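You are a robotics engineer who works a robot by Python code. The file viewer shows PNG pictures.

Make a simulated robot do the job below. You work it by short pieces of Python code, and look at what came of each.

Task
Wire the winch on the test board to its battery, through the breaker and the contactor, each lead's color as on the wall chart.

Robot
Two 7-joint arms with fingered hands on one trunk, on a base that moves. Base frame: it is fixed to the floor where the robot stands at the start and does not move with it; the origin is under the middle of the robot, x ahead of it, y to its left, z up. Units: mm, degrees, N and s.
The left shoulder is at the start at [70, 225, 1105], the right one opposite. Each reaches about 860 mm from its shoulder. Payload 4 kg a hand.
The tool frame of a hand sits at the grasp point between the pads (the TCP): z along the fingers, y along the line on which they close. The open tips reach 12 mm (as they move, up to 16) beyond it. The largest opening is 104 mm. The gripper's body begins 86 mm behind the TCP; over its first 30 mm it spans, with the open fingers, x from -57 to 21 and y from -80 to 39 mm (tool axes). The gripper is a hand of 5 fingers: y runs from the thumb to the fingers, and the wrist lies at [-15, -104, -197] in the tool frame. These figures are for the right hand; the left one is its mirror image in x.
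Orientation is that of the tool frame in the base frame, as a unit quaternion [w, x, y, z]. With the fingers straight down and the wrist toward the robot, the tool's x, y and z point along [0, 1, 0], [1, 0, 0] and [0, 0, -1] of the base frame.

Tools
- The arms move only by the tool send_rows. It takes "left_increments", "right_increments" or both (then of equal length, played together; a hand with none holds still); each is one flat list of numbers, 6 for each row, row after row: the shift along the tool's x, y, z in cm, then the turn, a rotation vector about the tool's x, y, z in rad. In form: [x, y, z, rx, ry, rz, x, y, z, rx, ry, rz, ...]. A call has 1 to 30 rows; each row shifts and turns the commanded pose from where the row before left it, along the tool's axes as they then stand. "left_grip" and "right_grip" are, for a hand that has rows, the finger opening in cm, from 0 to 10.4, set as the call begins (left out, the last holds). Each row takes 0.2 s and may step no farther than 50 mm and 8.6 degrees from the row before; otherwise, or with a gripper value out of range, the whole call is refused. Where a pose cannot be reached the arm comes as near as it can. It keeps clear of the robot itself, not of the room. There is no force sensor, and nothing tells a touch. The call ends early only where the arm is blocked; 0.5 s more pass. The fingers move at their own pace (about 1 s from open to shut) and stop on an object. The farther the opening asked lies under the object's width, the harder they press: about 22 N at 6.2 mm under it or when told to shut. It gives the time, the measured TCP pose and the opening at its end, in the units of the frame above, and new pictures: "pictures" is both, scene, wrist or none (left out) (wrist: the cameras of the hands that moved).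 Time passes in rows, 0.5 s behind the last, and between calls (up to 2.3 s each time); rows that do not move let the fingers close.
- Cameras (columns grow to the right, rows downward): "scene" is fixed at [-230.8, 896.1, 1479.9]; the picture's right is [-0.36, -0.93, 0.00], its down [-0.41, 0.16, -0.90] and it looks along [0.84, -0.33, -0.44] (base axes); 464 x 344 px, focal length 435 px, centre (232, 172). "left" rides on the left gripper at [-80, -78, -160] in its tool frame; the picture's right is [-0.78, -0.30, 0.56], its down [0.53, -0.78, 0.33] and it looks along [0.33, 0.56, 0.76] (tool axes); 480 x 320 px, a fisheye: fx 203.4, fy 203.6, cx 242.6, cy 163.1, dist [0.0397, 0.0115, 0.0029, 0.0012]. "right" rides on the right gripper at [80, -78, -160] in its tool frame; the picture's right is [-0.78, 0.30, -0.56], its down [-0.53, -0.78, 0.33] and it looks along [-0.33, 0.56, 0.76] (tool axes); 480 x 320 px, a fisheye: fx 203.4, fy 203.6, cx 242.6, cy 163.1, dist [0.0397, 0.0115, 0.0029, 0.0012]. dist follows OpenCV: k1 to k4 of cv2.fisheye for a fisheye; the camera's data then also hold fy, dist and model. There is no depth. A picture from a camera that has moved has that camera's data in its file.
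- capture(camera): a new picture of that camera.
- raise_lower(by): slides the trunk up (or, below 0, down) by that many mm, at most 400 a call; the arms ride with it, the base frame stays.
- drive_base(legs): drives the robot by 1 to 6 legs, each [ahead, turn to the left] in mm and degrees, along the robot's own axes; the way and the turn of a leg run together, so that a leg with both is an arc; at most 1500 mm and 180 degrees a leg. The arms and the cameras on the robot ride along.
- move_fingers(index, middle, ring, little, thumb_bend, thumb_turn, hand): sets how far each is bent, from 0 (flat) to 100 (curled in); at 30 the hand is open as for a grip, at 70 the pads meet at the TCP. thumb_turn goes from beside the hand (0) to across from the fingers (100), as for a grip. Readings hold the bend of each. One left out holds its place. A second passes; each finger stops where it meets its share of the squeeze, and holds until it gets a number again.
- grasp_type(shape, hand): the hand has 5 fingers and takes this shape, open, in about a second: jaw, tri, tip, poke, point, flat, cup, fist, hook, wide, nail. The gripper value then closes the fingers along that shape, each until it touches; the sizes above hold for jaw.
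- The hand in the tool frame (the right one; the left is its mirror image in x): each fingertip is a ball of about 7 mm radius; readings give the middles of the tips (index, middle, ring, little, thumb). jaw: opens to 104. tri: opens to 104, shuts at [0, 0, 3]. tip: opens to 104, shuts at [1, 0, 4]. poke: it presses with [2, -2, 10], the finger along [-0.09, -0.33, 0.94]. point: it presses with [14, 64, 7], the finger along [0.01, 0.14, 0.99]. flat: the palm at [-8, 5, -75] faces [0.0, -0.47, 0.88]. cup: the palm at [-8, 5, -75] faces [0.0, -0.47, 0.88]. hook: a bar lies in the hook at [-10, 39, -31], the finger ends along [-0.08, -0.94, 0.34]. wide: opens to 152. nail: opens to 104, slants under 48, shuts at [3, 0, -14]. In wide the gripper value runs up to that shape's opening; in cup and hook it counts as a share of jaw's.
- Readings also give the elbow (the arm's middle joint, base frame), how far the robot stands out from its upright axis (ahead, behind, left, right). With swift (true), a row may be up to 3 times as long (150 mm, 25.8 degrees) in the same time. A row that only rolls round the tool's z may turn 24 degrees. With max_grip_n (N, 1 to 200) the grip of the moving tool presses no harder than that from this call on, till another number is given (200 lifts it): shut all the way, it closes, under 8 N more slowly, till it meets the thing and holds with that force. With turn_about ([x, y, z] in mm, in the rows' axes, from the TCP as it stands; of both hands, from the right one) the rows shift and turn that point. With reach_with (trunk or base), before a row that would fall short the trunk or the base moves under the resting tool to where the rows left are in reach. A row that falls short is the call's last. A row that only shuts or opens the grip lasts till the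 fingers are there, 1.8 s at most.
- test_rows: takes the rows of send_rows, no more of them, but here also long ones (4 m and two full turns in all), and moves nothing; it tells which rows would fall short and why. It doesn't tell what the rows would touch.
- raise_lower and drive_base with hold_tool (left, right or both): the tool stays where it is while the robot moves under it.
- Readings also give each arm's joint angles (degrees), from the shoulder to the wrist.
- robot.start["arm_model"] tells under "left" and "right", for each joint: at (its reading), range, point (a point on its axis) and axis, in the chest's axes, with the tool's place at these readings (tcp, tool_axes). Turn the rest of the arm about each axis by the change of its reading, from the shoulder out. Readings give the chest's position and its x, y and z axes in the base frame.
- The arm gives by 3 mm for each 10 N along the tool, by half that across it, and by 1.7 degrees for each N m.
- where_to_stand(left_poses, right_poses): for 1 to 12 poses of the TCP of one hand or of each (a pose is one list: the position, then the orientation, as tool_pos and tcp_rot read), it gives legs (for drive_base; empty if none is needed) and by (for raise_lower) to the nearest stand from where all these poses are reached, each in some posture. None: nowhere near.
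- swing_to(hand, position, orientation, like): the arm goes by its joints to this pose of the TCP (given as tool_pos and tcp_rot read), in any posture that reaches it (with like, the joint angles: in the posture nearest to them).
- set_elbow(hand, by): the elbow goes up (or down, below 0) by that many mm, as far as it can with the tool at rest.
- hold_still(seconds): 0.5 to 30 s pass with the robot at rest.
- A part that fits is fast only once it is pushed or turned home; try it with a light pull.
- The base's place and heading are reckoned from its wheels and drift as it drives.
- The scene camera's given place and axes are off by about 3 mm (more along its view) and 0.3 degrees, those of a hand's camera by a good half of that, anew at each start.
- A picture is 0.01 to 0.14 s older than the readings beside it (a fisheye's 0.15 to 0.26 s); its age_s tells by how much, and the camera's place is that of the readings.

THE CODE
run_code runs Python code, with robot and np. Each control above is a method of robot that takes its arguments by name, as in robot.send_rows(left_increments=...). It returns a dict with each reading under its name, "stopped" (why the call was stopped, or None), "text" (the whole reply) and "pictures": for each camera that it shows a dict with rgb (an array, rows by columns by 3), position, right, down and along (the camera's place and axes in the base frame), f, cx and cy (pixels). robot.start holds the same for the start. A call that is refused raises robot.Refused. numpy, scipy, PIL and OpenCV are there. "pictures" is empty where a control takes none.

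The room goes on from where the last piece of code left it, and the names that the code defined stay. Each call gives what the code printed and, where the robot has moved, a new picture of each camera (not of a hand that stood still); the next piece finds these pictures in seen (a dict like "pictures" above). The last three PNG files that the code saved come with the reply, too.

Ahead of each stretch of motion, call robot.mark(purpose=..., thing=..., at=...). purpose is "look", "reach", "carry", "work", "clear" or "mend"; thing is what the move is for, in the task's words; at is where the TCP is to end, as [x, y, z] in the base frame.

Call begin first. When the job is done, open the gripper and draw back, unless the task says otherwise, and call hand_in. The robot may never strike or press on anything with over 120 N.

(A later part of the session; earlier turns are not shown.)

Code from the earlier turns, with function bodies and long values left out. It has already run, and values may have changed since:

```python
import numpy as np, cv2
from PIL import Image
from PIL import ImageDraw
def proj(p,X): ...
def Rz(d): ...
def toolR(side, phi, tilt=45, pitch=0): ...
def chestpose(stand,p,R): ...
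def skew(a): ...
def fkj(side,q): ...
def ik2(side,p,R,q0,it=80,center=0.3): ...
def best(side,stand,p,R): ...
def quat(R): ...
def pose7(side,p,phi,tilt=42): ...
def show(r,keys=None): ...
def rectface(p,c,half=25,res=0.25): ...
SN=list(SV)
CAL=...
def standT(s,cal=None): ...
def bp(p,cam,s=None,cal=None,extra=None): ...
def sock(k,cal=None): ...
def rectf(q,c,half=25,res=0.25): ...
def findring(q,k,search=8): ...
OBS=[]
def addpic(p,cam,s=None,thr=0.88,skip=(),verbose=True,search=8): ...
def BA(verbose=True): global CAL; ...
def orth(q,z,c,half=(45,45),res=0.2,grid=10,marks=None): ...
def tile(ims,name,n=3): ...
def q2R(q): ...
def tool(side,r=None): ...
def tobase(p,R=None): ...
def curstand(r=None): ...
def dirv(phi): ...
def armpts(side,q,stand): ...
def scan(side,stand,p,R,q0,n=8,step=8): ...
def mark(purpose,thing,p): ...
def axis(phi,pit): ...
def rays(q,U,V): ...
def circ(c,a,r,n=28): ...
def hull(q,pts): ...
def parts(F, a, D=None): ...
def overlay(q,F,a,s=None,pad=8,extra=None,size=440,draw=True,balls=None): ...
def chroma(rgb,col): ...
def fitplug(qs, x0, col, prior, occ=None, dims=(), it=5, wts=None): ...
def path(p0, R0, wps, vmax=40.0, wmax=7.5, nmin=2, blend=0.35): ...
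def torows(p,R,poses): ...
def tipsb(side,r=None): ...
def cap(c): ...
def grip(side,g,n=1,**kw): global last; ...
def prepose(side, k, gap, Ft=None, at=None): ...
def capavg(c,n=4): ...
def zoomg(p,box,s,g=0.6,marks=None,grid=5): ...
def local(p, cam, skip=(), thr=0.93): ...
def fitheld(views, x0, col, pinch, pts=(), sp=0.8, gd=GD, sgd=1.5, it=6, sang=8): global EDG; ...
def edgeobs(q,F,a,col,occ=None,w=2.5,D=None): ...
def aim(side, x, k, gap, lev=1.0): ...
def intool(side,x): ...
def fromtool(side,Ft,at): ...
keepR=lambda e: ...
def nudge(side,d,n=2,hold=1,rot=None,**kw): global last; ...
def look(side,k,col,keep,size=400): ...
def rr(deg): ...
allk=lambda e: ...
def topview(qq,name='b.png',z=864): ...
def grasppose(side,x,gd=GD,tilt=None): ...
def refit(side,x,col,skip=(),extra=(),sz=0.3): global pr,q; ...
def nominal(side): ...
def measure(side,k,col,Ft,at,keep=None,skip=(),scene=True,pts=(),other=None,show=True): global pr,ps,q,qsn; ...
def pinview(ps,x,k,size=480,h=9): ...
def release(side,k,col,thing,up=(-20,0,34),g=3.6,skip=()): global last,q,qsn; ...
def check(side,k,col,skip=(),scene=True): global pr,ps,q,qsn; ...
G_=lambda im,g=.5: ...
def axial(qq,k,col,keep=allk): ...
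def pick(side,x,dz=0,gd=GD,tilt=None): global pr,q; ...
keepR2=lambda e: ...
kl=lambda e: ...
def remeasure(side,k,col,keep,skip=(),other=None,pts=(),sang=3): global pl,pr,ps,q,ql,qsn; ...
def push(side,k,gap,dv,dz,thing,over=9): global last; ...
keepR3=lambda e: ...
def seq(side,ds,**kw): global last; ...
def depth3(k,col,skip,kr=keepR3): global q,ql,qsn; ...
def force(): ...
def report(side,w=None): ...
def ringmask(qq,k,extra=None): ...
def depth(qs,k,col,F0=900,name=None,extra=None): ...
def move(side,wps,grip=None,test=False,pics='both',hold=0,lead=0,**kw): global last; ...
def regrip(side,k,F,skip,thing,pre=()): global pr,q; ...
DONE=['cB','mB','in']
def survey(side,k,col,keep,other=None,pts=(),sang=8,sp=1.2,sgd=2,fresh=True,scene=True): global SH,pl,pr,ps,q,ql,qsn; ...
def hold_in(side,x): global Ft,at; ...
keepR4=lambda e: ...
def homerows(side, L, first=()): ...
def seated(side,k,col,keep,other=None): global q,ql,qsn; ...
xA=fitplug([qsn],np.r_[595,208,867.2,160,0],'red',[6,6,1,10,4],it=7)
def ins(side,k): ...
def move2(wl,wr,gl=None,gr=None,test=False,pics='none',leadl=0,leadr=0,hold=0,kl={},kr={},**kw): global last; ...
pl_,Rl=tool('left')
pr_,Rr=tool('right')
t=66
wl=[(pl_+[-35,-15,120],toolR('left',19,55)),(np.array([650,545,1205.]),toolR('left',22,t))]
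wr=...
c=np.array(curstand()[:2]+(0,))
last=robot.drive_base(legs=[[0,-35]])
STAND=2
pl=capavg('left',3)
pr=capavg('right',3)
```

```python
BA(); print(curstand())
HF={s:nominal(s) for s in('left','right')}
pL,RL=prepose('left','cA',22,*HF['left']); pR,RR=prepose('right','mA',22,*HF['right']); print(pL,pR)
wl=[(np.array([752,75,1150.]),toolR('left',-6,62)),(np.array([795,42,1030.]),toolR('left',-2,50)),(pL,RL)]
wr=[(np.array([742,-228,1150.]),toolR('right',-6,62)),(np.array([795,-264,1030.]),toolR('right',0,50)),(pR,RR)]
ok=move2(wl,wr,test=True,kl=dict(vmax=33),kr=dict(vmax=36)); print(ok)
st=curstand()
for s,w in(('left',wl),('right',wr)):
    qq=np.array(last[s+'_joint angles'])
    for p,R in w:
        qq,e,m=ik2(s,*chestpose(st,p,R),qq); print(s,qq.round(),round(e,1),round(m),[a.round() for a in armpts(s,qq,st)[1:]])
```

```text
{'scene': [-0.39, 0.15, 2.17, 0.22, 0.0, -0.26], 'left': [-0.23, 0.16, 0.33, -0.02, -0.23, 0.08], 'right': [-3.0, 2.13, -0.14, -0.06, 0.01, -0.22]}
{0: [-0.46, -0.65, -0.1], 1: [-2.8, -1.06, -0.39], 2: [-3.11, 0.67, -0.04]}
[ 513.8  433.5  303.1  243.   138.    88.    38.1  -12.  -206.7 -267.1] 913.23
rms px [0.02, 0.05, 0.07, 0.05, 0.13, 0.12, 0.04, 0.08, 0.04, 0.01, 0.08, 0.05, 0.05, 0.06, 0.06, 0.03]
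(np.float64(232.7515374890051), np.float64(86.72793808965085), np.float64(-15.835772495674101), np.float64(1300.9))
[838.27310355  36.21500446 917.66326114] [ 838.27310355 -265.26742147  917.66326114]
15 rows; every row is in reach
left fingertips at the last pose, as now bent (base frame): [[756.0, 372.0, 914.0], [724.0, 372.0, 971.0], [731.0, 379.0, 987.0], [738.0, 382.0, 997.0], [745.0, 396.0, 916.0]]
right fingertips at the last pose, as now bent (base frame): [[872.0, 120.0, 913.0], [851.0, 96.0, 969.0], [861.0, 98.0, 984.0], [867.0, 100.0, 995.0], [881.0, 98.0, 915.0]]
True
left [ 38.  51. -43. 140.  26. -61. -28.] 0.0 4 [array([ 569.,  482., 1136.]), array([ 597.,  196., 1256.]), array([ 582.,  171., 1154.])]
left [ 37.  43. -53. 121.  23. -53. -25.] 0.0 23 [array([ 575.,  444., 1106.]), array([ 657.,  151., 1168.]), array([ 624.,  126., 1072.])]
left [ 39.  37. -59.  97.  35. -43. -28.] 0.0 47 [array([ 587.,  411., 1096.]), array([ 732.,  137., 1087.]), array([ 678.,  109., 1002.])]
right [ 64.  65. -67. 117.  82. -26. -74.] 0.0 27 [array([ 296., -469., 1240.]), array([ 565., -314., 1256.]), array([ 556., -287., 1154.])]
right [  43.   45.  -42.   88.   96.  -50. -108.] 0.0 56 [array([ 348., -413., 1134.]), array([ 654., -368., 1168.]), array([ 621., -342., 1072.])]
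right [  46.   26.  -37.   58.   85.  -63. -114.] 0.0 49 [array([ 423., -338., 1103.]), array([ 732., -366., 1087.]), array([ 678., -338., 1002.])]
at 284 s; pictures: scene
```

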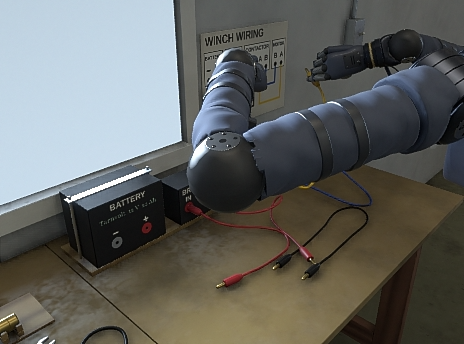

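```python
wl[0]=(np.array([770,72,1140.]),toolR('left',-6,60)); wl[1]=(np.array([800,42,1025.]),toolR('left',-2,49))
mark('carry','yellow lead to contactor A and motor A',pL)
move2(wl,wr,kl=dict(vmax=31),kr=dict(vmax=36),hold=1)
```

```text
left t 287.5 stop None p [837.   37.1 917. ] open 10.5 q [ 29.  30. -42.  98.  35. -50. -42.] elbow [ 549.  390. 1049.] chest z 1300.1
 err [-1.3   0.91 -0.66] [0.09 0.06 0.01]
 tips tool [-0.6 12.   3.3] [ -0.1 -13.7   2.5] board [838.8  25.2 913.9] [837.9  50.9 914.9]
 push (u,v) from trunk lean ~N [2. 1.]
right t 287.5 stop None p [ 840.2 -264.3  918.5] open 9.2 q [  65.   35.  -82.   58.  124.  -44. -119.] elbow [ 441. -386. 1182.] chest z 1300.1
 err [1.88 0.99 0.84] [-0.22  0.31 -0.07]
 tips tool [ 1.  12.3  3.9] [ -0.6 -12.3   3.5] board [ 842.  -252.1  914.7] [ 842.2 -276.7  916. ]
 push (u,v) from trunk lean ~N [2. 1.]
at 288 s; pictures: scene, right, left
```

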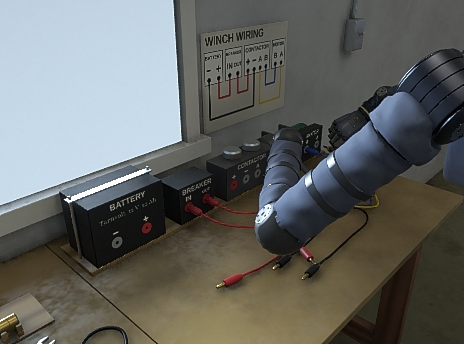

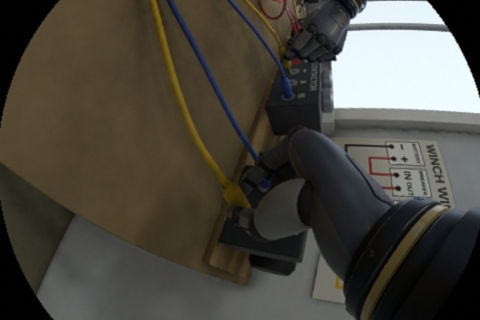

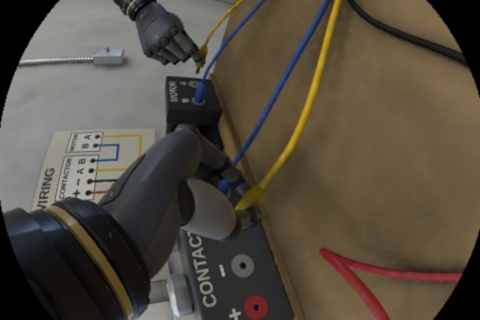

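```python
pl=capavg('left',5); pr=capavg('right',5); ps=capavg('scene',5)
addpic(pl,'left',skip=tuple(DONE)+('cA',)); addpic(pr,'right',skip=tuple(DONE)+('mA',))
qL=local(pl,'left',skip=tuple(DONE)+('cA',)); qR=local(pr,'right',skip=tuple(DONE)+('mA',)); qsn=bp(ps,'scene')
xl=fromtool('left',*HF['left']); xr=fromtool('right',*HF['right'])
tile([overlay(k_,x_[:3],axis(*x_[3:]),size=400,pad=9,draw=d) for d in(True,False) for k_,x_ in((qL,xl),(qR,xl))]+[overlay(k_,x_[:3],axis(*x_[3:]),size=400,pad=9,draw=d) for d in(True,False) for k_,x_ in((qR,xr),(qL,xr))],'a.png',4)
Image.fromarray(overlay(qsn,xr[:3],axis(*xr[3:]),size=500,pad=9,draw=False)).save('b.png')
```

```text
left c+(-0.4,-1.3;0.95) c-(-0.8,-1.2;0.97) mA(-3.6,-0.9;0.91)
right 
left ['c+', 'c-'] shift [1.06 0.48 0.56] [ 0.04  0.02 -0.06] rms 0.04
no rings
at 288 s; pictures: a.png, b.png
```

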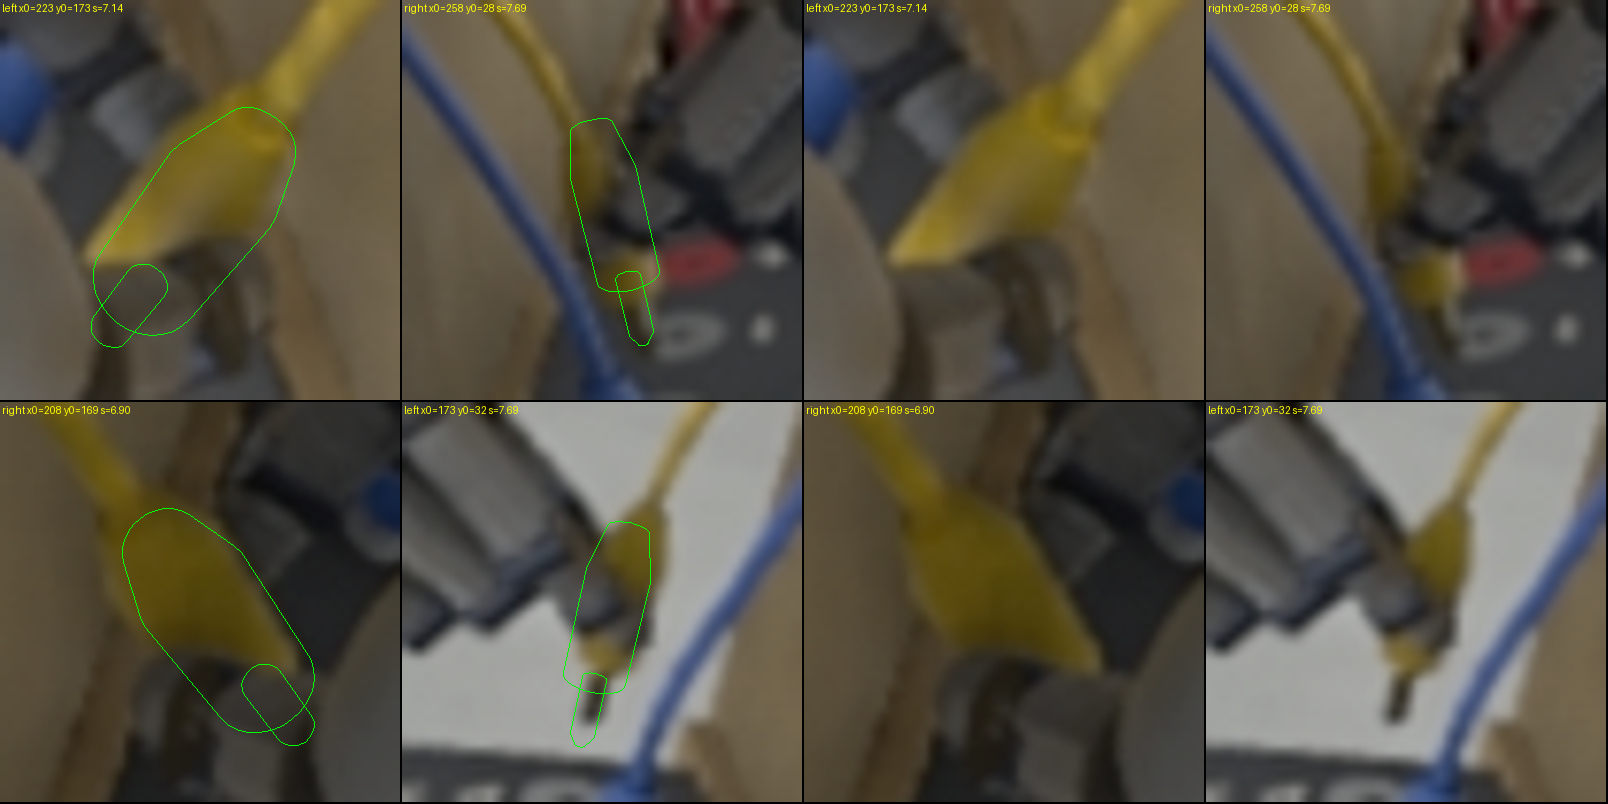

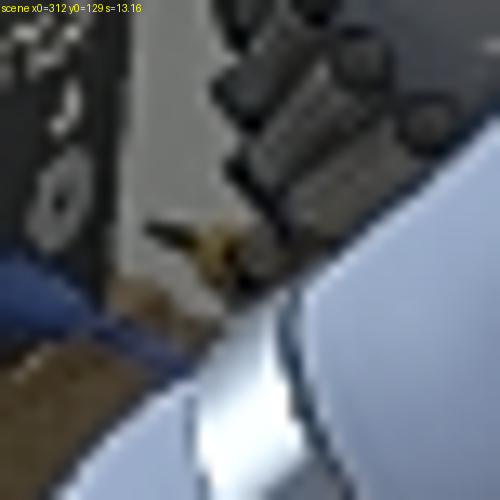

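```python
for k_ in('c+','c-','cA','mA'): print(k_,'R',findring(qR,k_),'L',findring(qL,k_),'S',findring(qsn,k_))
print(qsn['position'])
ims=[overlay(qR,sock('mB'),axis(0,0),size=520,pad=14,draw=d,extra=[sock('mB'),sock('mA')]) for d in(True,False)]+[overlay(qR,sock('cB'),axis(0,0),size=520,pad=16,extra=[sock(k_) for k_ in('c+','c-','cA','cB')])]
ims+=[overlay(qL,sock('mB'),axis(0,0),size=520,pad=14,extra=[sock('mB'),sock('mA')]),overlay(qsn,sock('mB'),axis(0,0),size=520,pad=12,extra=[sock('mB'),sock('mA')]),zoomg(qR,(200,190,320,290),4,g=0.5,grid=10)]
tile(ims,'a.png',3)
```

```text
c+ R (None, 0, None) L (array([255.71355064, 306.73535295]), 0.9465810656547546, array([ 0.        ,  0.04059409, -0.04919601])) S (array([233.56691171, 184.49026678]), 0.9672330021858215, array([0.        , 0.0041193 , 0.00105159]))
c- R (array([294.39009134,  70.98332582]), 0.7197677493095398, array([ 0.        , -2.22285895,  1.69667182])) L (array([242.45076178, 265.08794985]), 0.9722747206687927, array([ 0.        , -0.05463498,  0.03362858])) S (array([245.69532551, 178.51220628]), 0.9643017053604126, array([ 0.        , -0.0562101 ,  0.02452716]))
cA R (array([291.92277478,  82.06985649]), 0.6994346976280212, array([ 0.        , -1.19894176,  1.53409091])) L (None, 0, None) S (array([257.13471142, 172.88060823]), 0.9578645825386047, array([0.        , 0.11100283, 0.02523839]))
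mA R (None, 0, None) L (array([194.03436637,  83.70619729]), 0.9052537083625793, array([ 0.        , -0.97392429,  0.01578587])) S (array([316.19143096, 143.68148515]), 0.9573745727539062, array([0.        , 1.07899606, 0.50843789]))
[ 165.09635499  910.12166422 1478.81280649]
at 288 s; pictures: a.png
```

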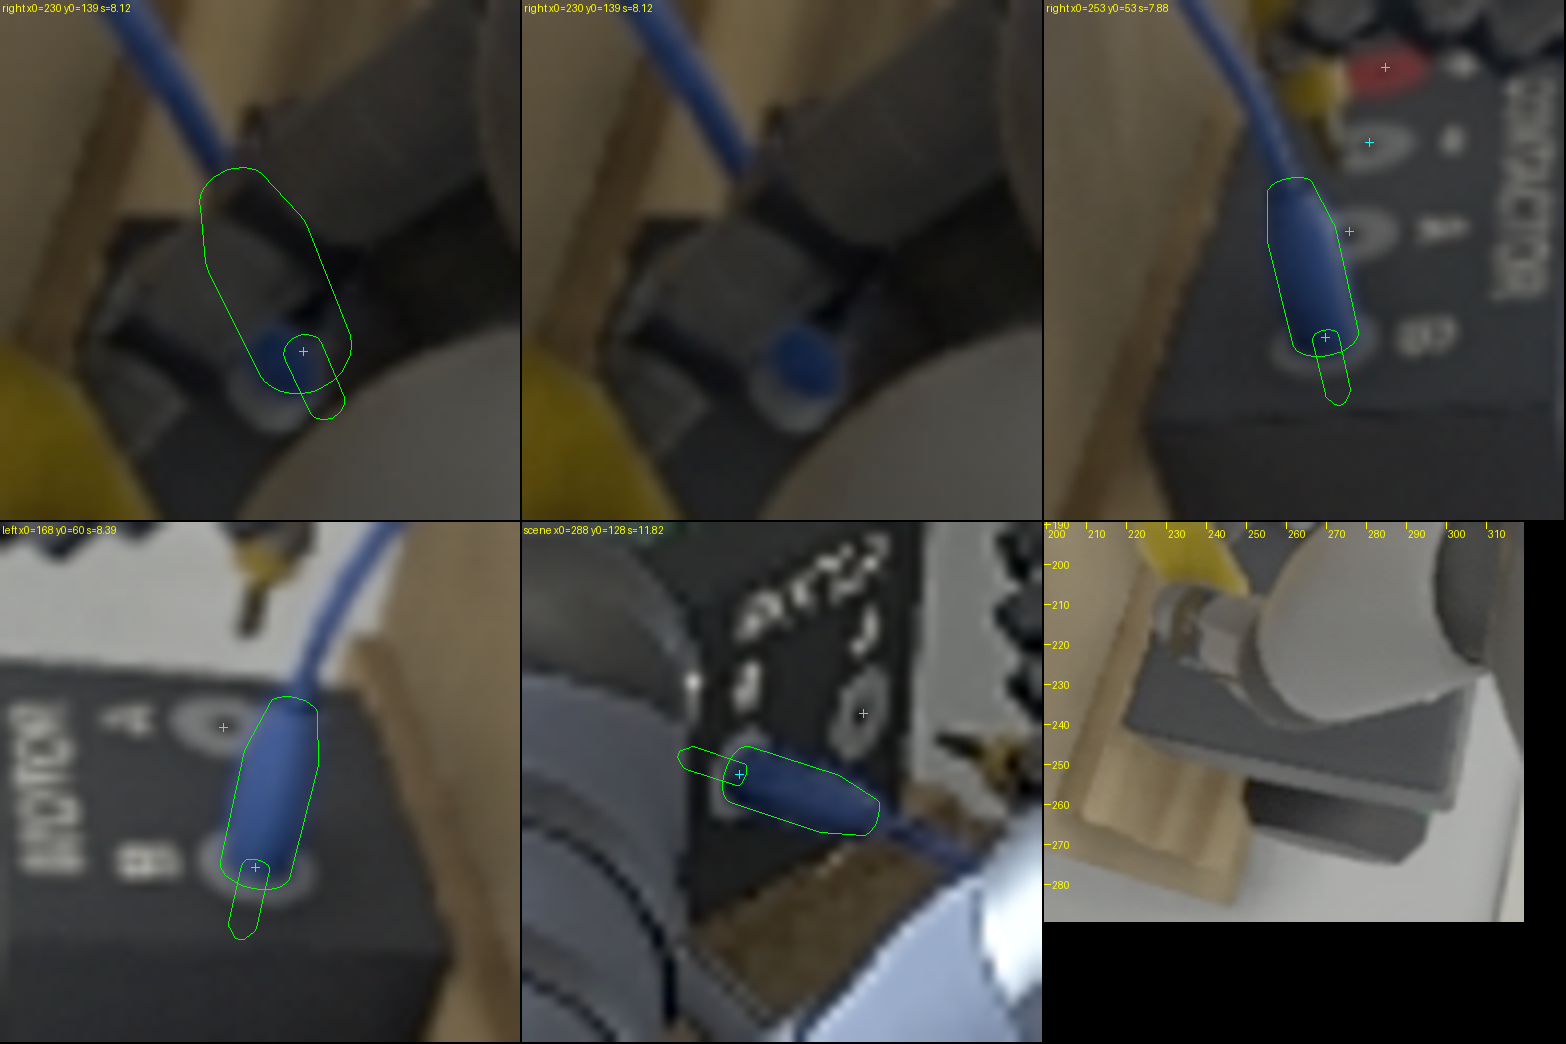

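```python
def face(qq,vc,zc,hv,hz,s=6,u=904,g=0.55):
    V,Z=np.meshgrid(np.arange(vc+hv,vc-hv,-1/s),np.arange(zc+hz,zc-hz,-1/s))
    uv=proj(qq,np.c_[np.full(V.size,u),V.ravel(),Z.ravel()]).reshape(V.shape+(2,)).astype(np.float32)
    A=cv2.remap(qq['rgb'],uv[...,0],uv[...,1],cv2.INTER_CUBIC); A=np.clip(255*(A/255.)**g*1.1,0,255).astype(np.uint8)
    im=Image.fromarray(A); d=ImageDraw.Draw(im)
    for v in range(int(np.ceil((vc-hv)/10))*10,int(vc+hv),10): X=(vc+hv-v)*s; d.line([X,0,X,8],fill='yellow'); d.text((X+2,8),str(v),fill='yellow')
    for z in range(int(np.ceil((zc-hz)/10))*10,int(zc+hz),10): Y=(zc+hz-z)*s; d.line([0,Y,8,Y],fill='yellow'); d.text((10,Y-5),str(z),fill='yellow')
    for k in SN:
        c=sock(k); X,Y=(vc+hv-c[1])*s,(zc+hz-c[2])*s; r=12*s; d.ellipse([X-r,Y-r,X+r,Y+r],outline='cyan')
    return np.array(im)
prev=[o for o in OBS if o[0]=='right' and 'mA' in o[3]]; print([(o[1],list(o[3])) for o in prev])
qo=local(prev[0][2],'right') if prev[0][1]==STAND else bp(prev[0][2],'right',prev[0][1])
tile([face(k_,-237,918,75,55,s=5) for k_ in(qR,qL,qsn,qo)],'a.png',2)
ims=[]
for kk,x_,h in((qL,xr,12),(qsn,xr,9),(qR,xl,12)):
    c=proj(kk,x_[:3]+8*axis(*x_[3:])); ims.append(zoomg(kk,(c[0]-h,c[1]-h,c[0]+h,c[1]+h),520//(2*h),g=0.5,grid=2))
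tile(ims,'b.png',3)
```

```text
[(0, ['in', 'out', 'c+', 'c-', 'cA', 'cB', 'mB', 'mA']), (1, ['out', 'c+', 'mA']), (1, ['c-', 'cA', 'cB', 'mA']), (1, ['c-', 'cA', 'cB', 'mA']), (2, ['bat+', 'c+', 'c-', 'cA', 'mA'])]
at 288 s; pictures: a.png, b.png
```

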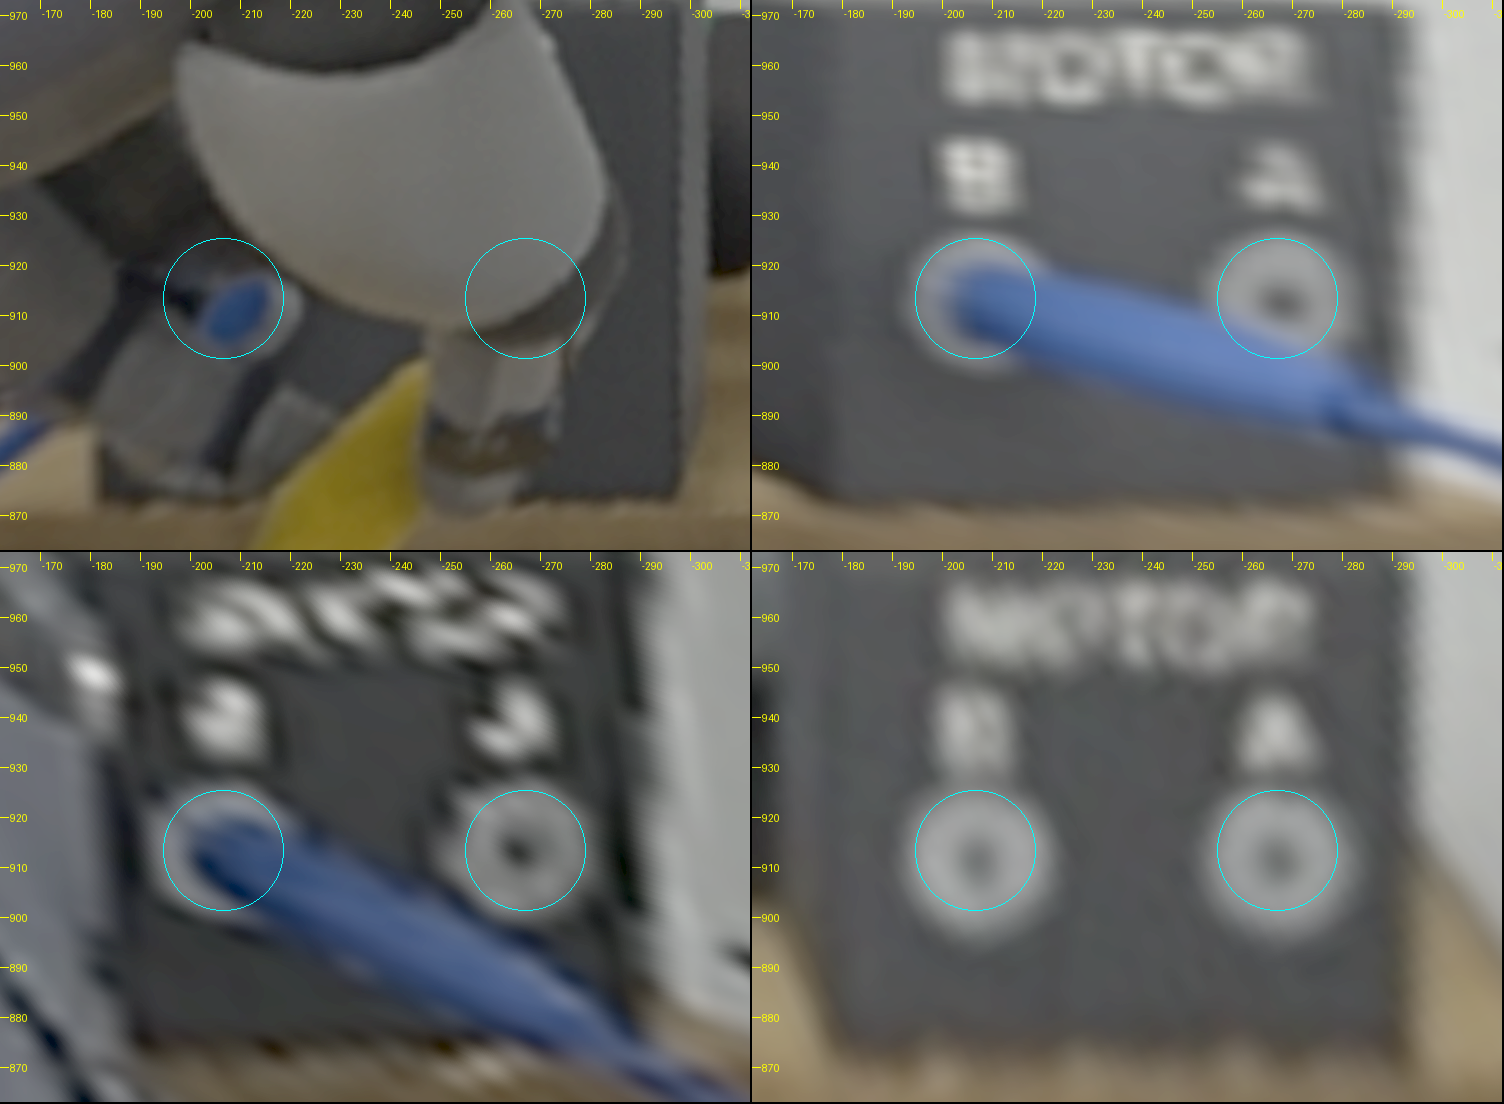

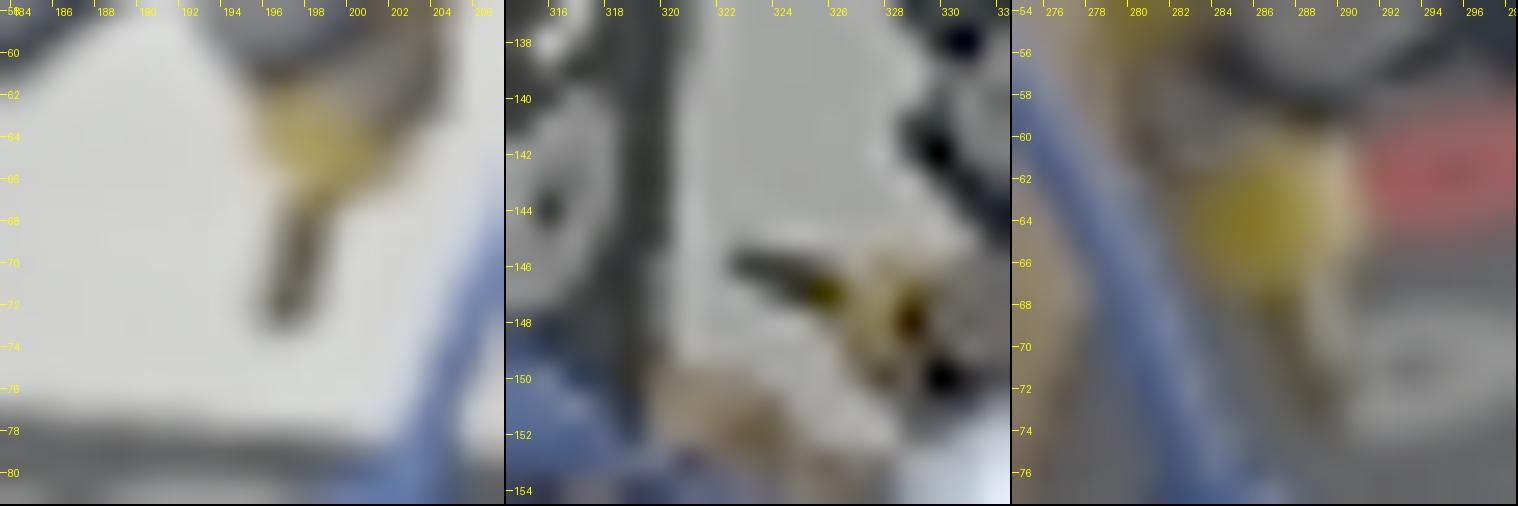

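```python
keepL=lambda e:(e[:,1]<205+np.clip((246-e[:,0])*0.3,0,4))
keepRy=lambda e:(e[:,1]<202+np.clip((e[:,0]-238)*0.4,0,4))
qL=local(pl,'left',skip=tuple(DONE)+('cA',),thr=0.89); SHL=qL['position']-bp(pl,'left')['position']
SHR=np.array([0,1.6,-0.7]); qR=bp(pr,'right'); qR['position']=qR['position']+SHR
def fit2(side,qq,keep,sh,pts,col='yellow',sgd=3,sp=1.5):
    xp=fromtool(side,*HF[side]); xp[:3]+=sh
    return fitheld([(qq,keep,1)],xp,col,xp[:3]-22.5*axis(*xp[3:]),sp=sp,gd=22.5,sgd=sgd,sang=8,it=8,pts=pts)
xr=fit2('right',qR,keepRy,SHR,[(qL,16.7,(197.2,72.0),0.4),(qsn,16.7,(323.1,146.1),0.3),(qL,0,(198.9,65.2),0.7)])
xl=fit2('left',qL,keepL,SHL,[(qR,16.7,(289.2,72.3),0.7),(qR,0,(287.2,66.3),0.9)])
print(xr[:3]+20*axis(*xr[3:])-sock('mA'),xl[:3]+20*axis(*xl[3:])-sock('cA'))
tile([overlay(k_,x_[:3],axis(*x_[3:]),size=400,pad=7) for k_,x_ in((qL,xl),(qR,xl),(qR,xr),(qL,xr),(qsn,xr))],'a.png',3)
```

```text
left ['c+', 'c-', 'mA'] shift [1.31 0.27 0.46] [ 0.09 -0.   -0.06] rms 0.02
F [ 858.8 -265.9  912.5] yaw,pitch [-0.8 -1. ] tip [ 878.8 -266.1  912.1] +- [0.8 0.6 0.5] gd 17.5 off [-0.  -1.1 -0.6] bias [0.08] n [71] res [0.3, 0.61, 0.84, 0.22]
F [862.7  36.2 912.7] yaw,pitch [1.8 3.3] tip [882.6  36.9 913.9] +- [1.2 0.8 0.8] gd 23.0 off [ 0.2 -3.8 -1.6] bias [-0.23] n [73] res [0.26, 0.21, 0.78]
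[-25.21131789   0.96936722  -1.09491782] [-21.37148311  -1.19796045   0.64306074]
at 288 s; pictures: a.png
```

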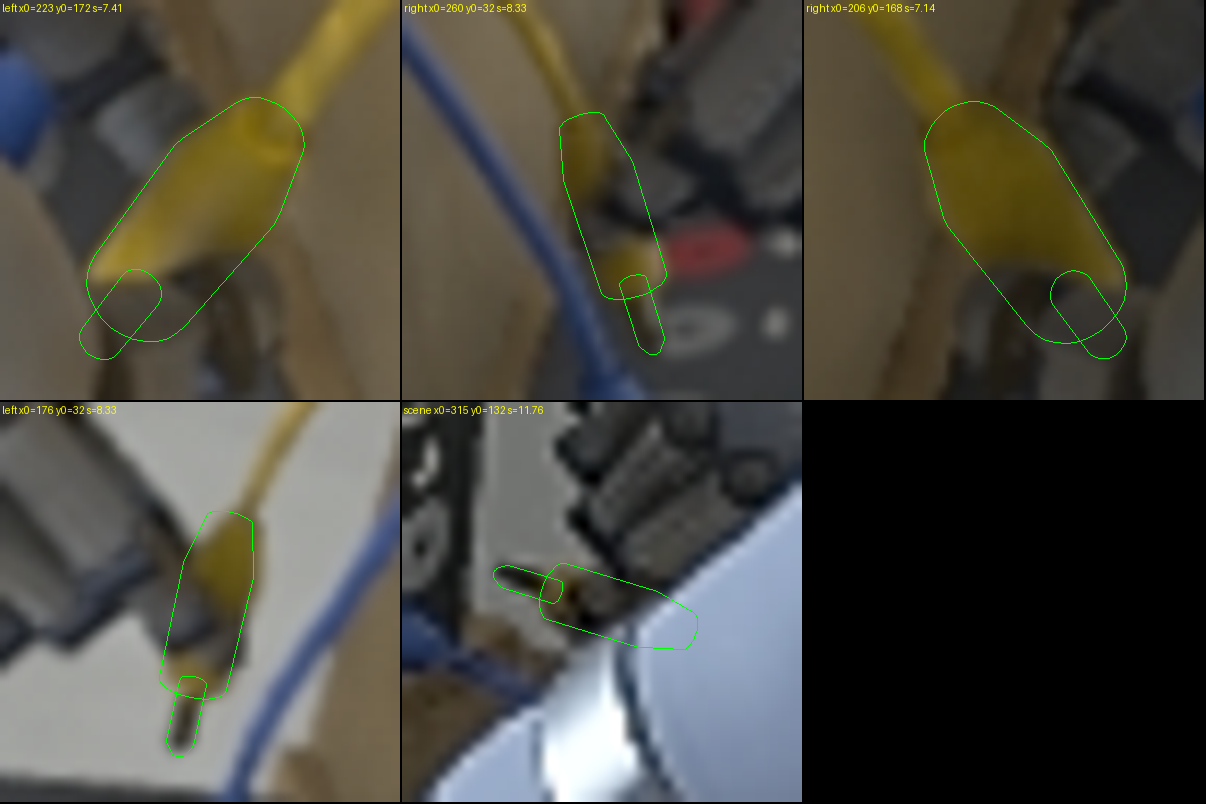

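```python
def hold2(side,x,sh):
    y=x.copy(); y[:3]-=sh; HF[side]=intool(side,y)
hold2('left',xl,SHL); hold2('right',xr,SHR)
tl=aim('left',xl,'cA',3.5,0.8); tr=aim('right',xr,'mA',3.5,0.8)
mark('carry','yellow lead to contactor A and motor A',tl[0])
move2([tl],[tr],kl=dict(vmax=10,nmin=3),kr=dict(vmax=10,nmin=3),hold=1)
```

```text
left t 289.0 stop None p [855.6  39.3 920.3] open 10.4 q [ 33.  30. -43.  93.  42. -50. -46.] elbow [ 568.  386. 1061.] chest z 1300.1
 err [ 0.5  -0.22  1.85] [-0.15 -0.17  0.04]
 tips tool [-0.6 12.   3.3] [  0.4 -13.3   2.8] board [857.   27.3 917.2] [857.3  52.6 918.2]
 push (u,v) from trunk lean ~N [0. 2.]
right t 289.0 stop None p [ 859.7 -266.6  918.4] open 9.2 q [  65.   30.  -80.   49.  124.  -47. -124.] elbow [ 456. -363. 1176.] chest z 1300.1
 err [-2.02 -0.97 -0.65] [ 0.03  0.13 -0.08]
 tips tool [ 1.  12.3  3.9] [ -0.6 -12.3   3.5] board [ 861.5 -254.4  914.6] [ 862. -279.  916.]
 push (u,v) from trunk lean ~N [0. 2.]
at 289 s; pictures: scene, right, left
```

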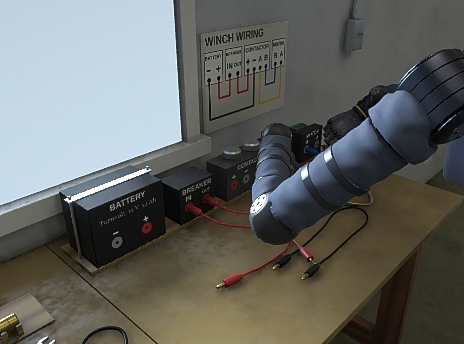

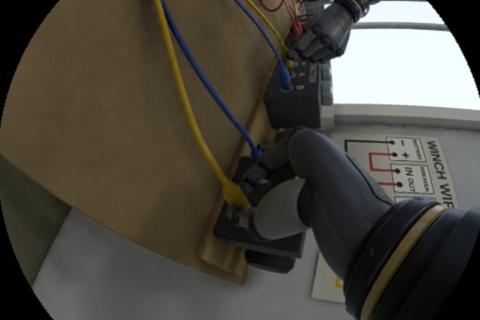

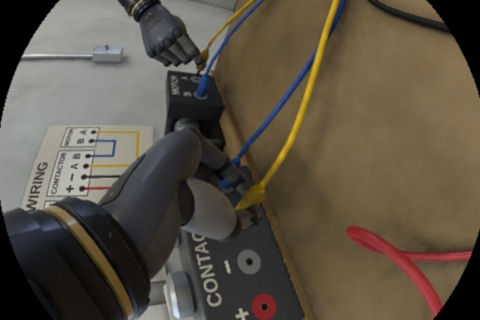

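```python
pl=capavg('left',5); pr=capavg('right',5); ps=capavg('scene',6); qsn=bp(ps,'scene')
qL=local(pl,'left',skip=tuple(DONE)+('cA','mA')); SHL=qL['position']-bp(pl,'left')['position']
qR=bp(pr,'right'); qR['position']=qR['position']+SHR
xl=fromtool('left',*HF['left']); xl[:3]+=SHL; xr=fromtool('right',*HF['right']); xr[:3]+=SHR
print(xr[:3]+20*axis(*xr[3:])-sock('mA'),xl[:3]+20*axis(*xl[3:])-sock('cA'))
def pinzoom(items,name,n=2):
    ims=[]
    for kk,x_,k_,h in items:
        c=proj(kk,x_[:3]+14*axis(*x_[3:])); ims.append(zoomg(kk,(c[0]-h,c[1]-h,c[0]+h,c[1]+h),520//(2*h),g=0.55,grid=2,marks=proj(kk,[x_[:3],x_[:3]+16.7*axis(*x_[3:]),sock(k_)])))
    tile(ims,name,n)
pinzoom([(qL,xr,'mA',12),(qsn,xr,'mA',9),(qR,xl,'cA',12),(qsn,xl,'cA',9)],'b.png')
tile([overlay(k_,x_[:3],axis(*x_[3:]),size=450,pad=9) for k_,x_ in((qL,xl),(qR,xr))]+[face(qR,-237,918,75,55,s=4)],'a.png',3)
```

```text
left ['c+', 'c-'] shift [ 0.11 -1.15  0.23] [-0.06  0.01 -0.04] rms 0.02
[-5.52411264 -1.0211779  -0.74121009] [-4.2134726  -1.59090127  1.80712028]
at 292 s; pictures: b.png, a.png
```

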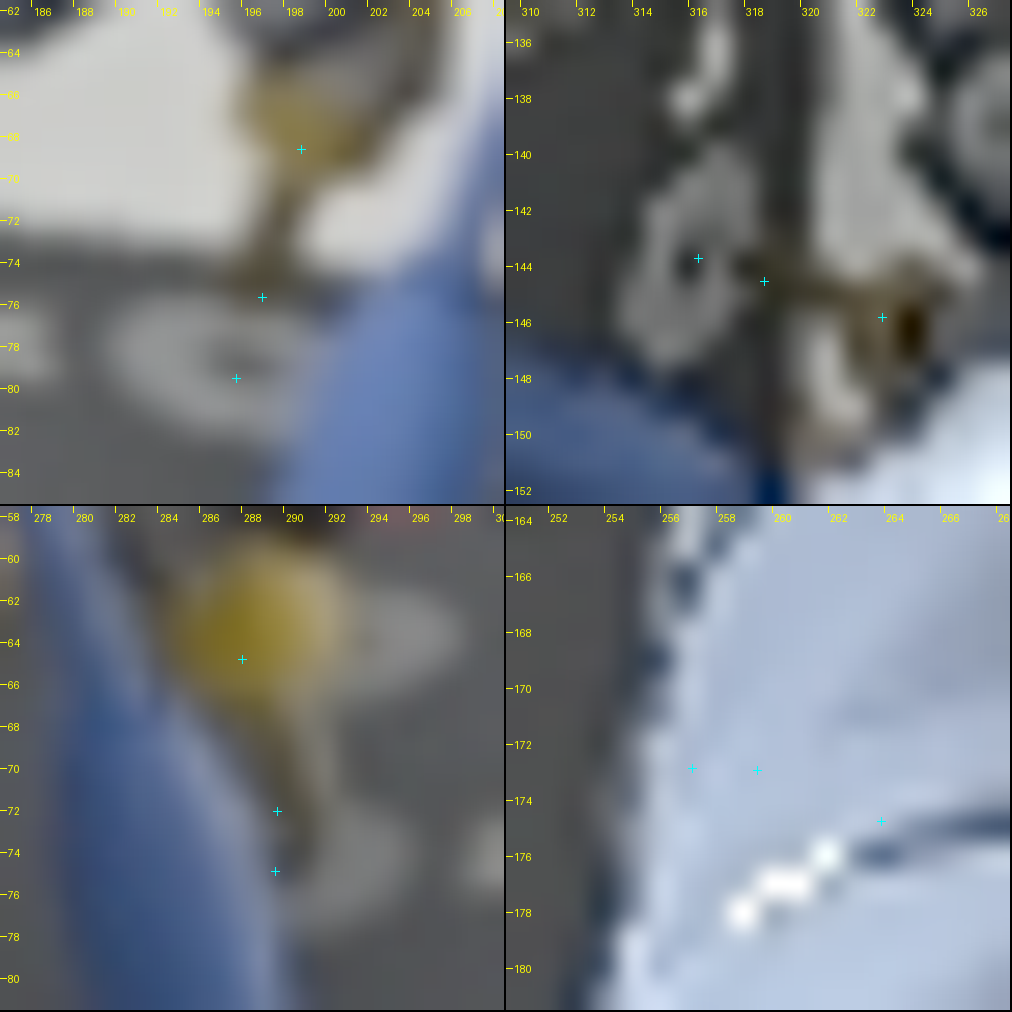

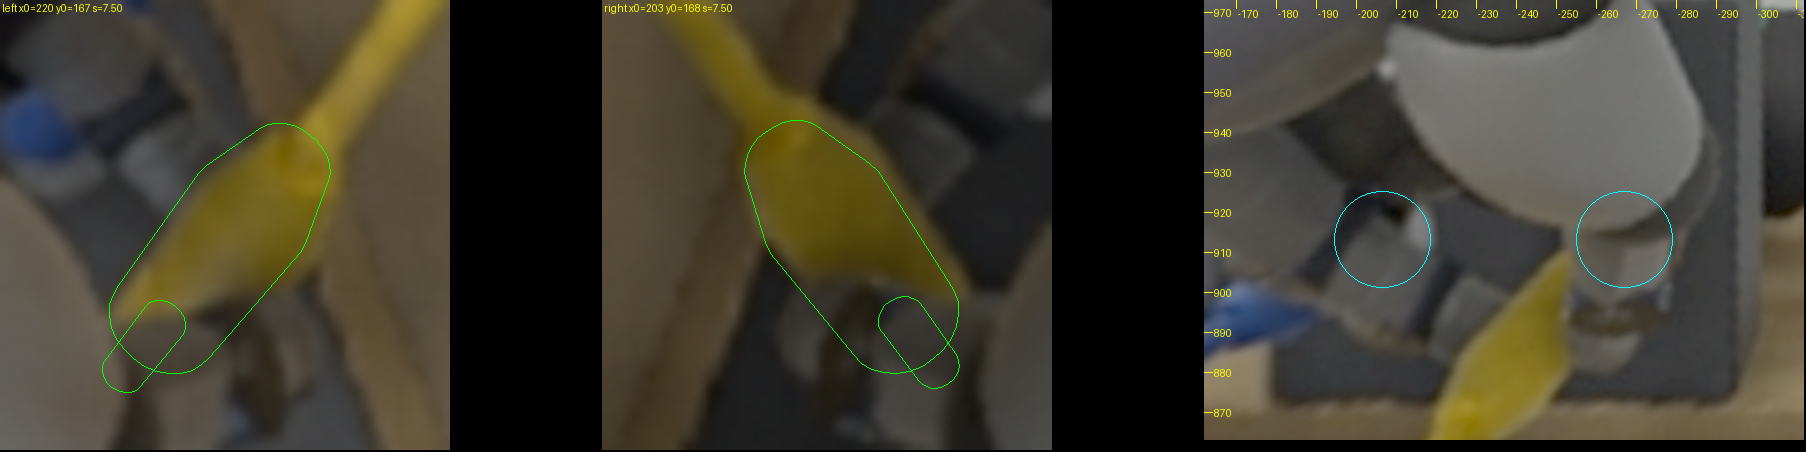

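```python
SHR=np.array([0,0.2,-0.5]); qR=bp(pr,'right'); qR['position']=qR['position']+SHR
def fit2(side,qq,keep,sh,pts,col='yellow',sgd=2,sp=1.5,sang=6):
    xp=fromtool(side,*HF[side]); xp[:3]+=sh
    return fitheld([(qq,keep,1)],xp,col,xp[:3]-20*axis(*xp[3:]),sp=sp,gd=20,sgd=sgd,sang=sang,it=8,pts=pts)
xr=fit2('right',qR,keepRy,SHR,[(qL,16.7,(197.0,75.3),0.4),(qsn,16.7,(318.9,144.1),0.3),(qL,0,(198.9,68.3),0.7)])
print(proj(qR,sock('cA')),proj(qR,sock('c-')))
o=proj(qR,sock('cA'))-np.array([290.3,74.6])
xl=fit2('left',qL,keepL,SHL,[(qR,16.7,np.array([291.1,72.4])+o,0.5),(qR,0,np.array([288.8,65.2])+o,0.8)])
print(xr[:3]+20*axis(*xr[3:])-sock('mA'),xl[:3]+20*axis(*xl[3:])-sock('cA'))
tile([overlay(k_,x_[:3],axis(*x_[3:]),size=400,pad=7) for k_,x_ in((qL,xl),(qR,xl),(qR,xr),(qL,xr),(qsn,xr))]+[face(qR,40,918,75,40,s=4)],'a.png',3)
```

```text
F [ 877.5 -267.5  913.5] yaw,pitch [-0.1  1.5] tip [ 897.5 -267.5  914.1] +- [0.7 0.7 0.7] gd 19.1 off [-0.   1.9  0.1] bias [0.1] n [74] res [0.31, 0.99, 0.37, 0.34]
[289.62365112  74.59603494] [292.2653061   63.88511488]
F [881.8  37.8 914.4] yaw,pitch [2.7 3.9] tip [901.7  38.8 915.8] +- [0.9 0.8 0.8] gd 22.0 off [ 0.1  0.6 -1.6] bias [0.03] n [75] res [0.26, 0.55, 0.09]
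[-6.46880711 -0.41421373  0.82349473] [-2.2598136   0.6902634   2.52362639]
at 292 s; pictures: a.png
```

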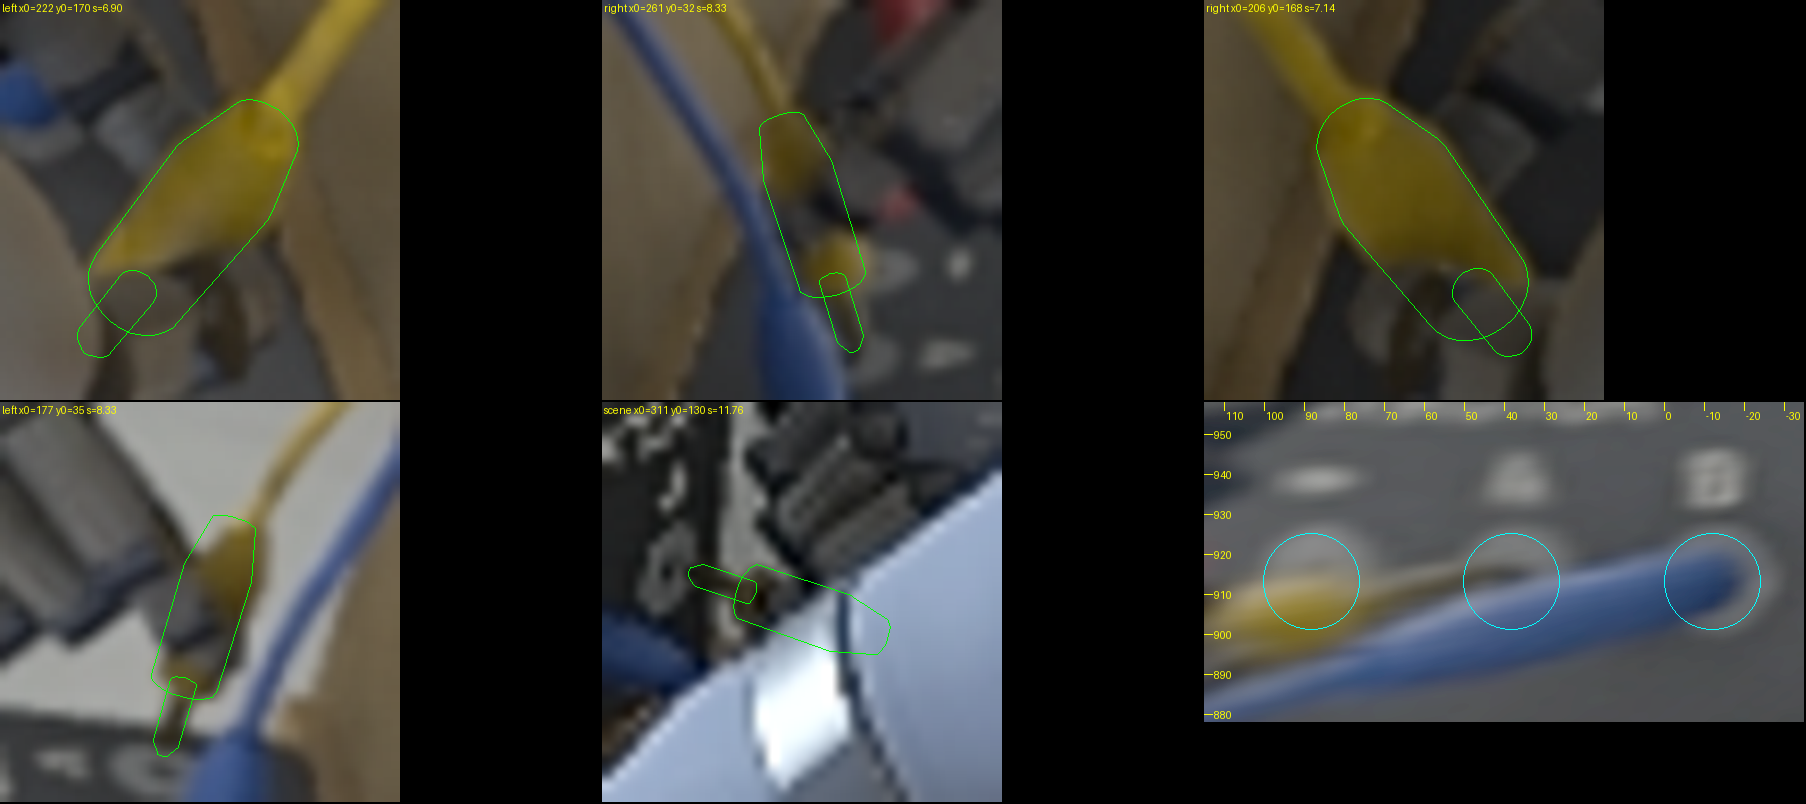

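```python
def seq2(dl,dr,**kw):
    global last
    n=max(len(dl),len(dr)); a={}
    for s,d in(('left',dl),('right',dr)):
        d=list(d)+[d[-1]]*(n-len(d)); p0,R=tool(s); a[s+'_increments']=torows(p0,R,[(p0+np.array(x,float),R) for x in d])
    last=robot.send_rows(**a,**kw); report('left'); report('right')
dl=[[0,-.4,-2.3],[2,-.4,-2.3],[5,-.3,-2.2],[8,.2,-1.5],[11,.8,-.6],[13,1,-.2]]
dr=homerows('right',35)+[0,.4,-.8]; dr=np.vstack([[1.5,.4,-.8],dr])
mark('work','yellow lead plug into motor A',tool('right')[0]+[26,0,0])
seq2(dl,dr,pictures='none')
pl=capavg('left',3); pr=capavg('right',3); qsn=bp(capavg('scene',4),'scene')
qL=local(pl,'left',skip=tuple(DONE)+('cA','mA')); qR=bp(pr,'right')
tile([overlay(k_,sock(s_),axis(0,0),size=400,pad=9,draw=d,extra=[sock(s_)]) for d in(True,False) for k_,s_ in((qR,'mA'),(qL,'mA'),(qsn,'mA'),(qR,'cA'))],'a.png',4)
```

```text
left t 295.9 stop None p [860.5  38.9 920.6] open 10.4 q [ 34.  29. -43.  90.  45. -50. -49.] elbow [ 571.  380. 1068.] chest z 1301.8
 tips tool [-0.6 10.8  3.2] [ -0.8 -13.7   2.2] board [861.8  28.1 917.6] [861.   52.6 918.3]
 push (u,v) from trunk lean ~N [35. -5.]
right t 295.9 stop None p [ 887.2 -264.8  918.3] open 10.0 q [  66.   20.  -77.   30.  127.  -55. -132.] elbow [ 495. -317. 1182.] chest z 1301.8
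 tips tool [ 1.  12.3  3.9] [  1.2 -12.    2.4] board [ 888.9 -252.5  914.6] [ 887.5 -276.8  915.6]
 push (u,v) from trunk lean ~N [35. -5.]
left ['c+', 'c-'] shift [ 1.32 -0.17  0.85] [ 0.01  0.03 -0.09] rms 0.04
at 296 s; pictures: scene, right, left, a.png
```

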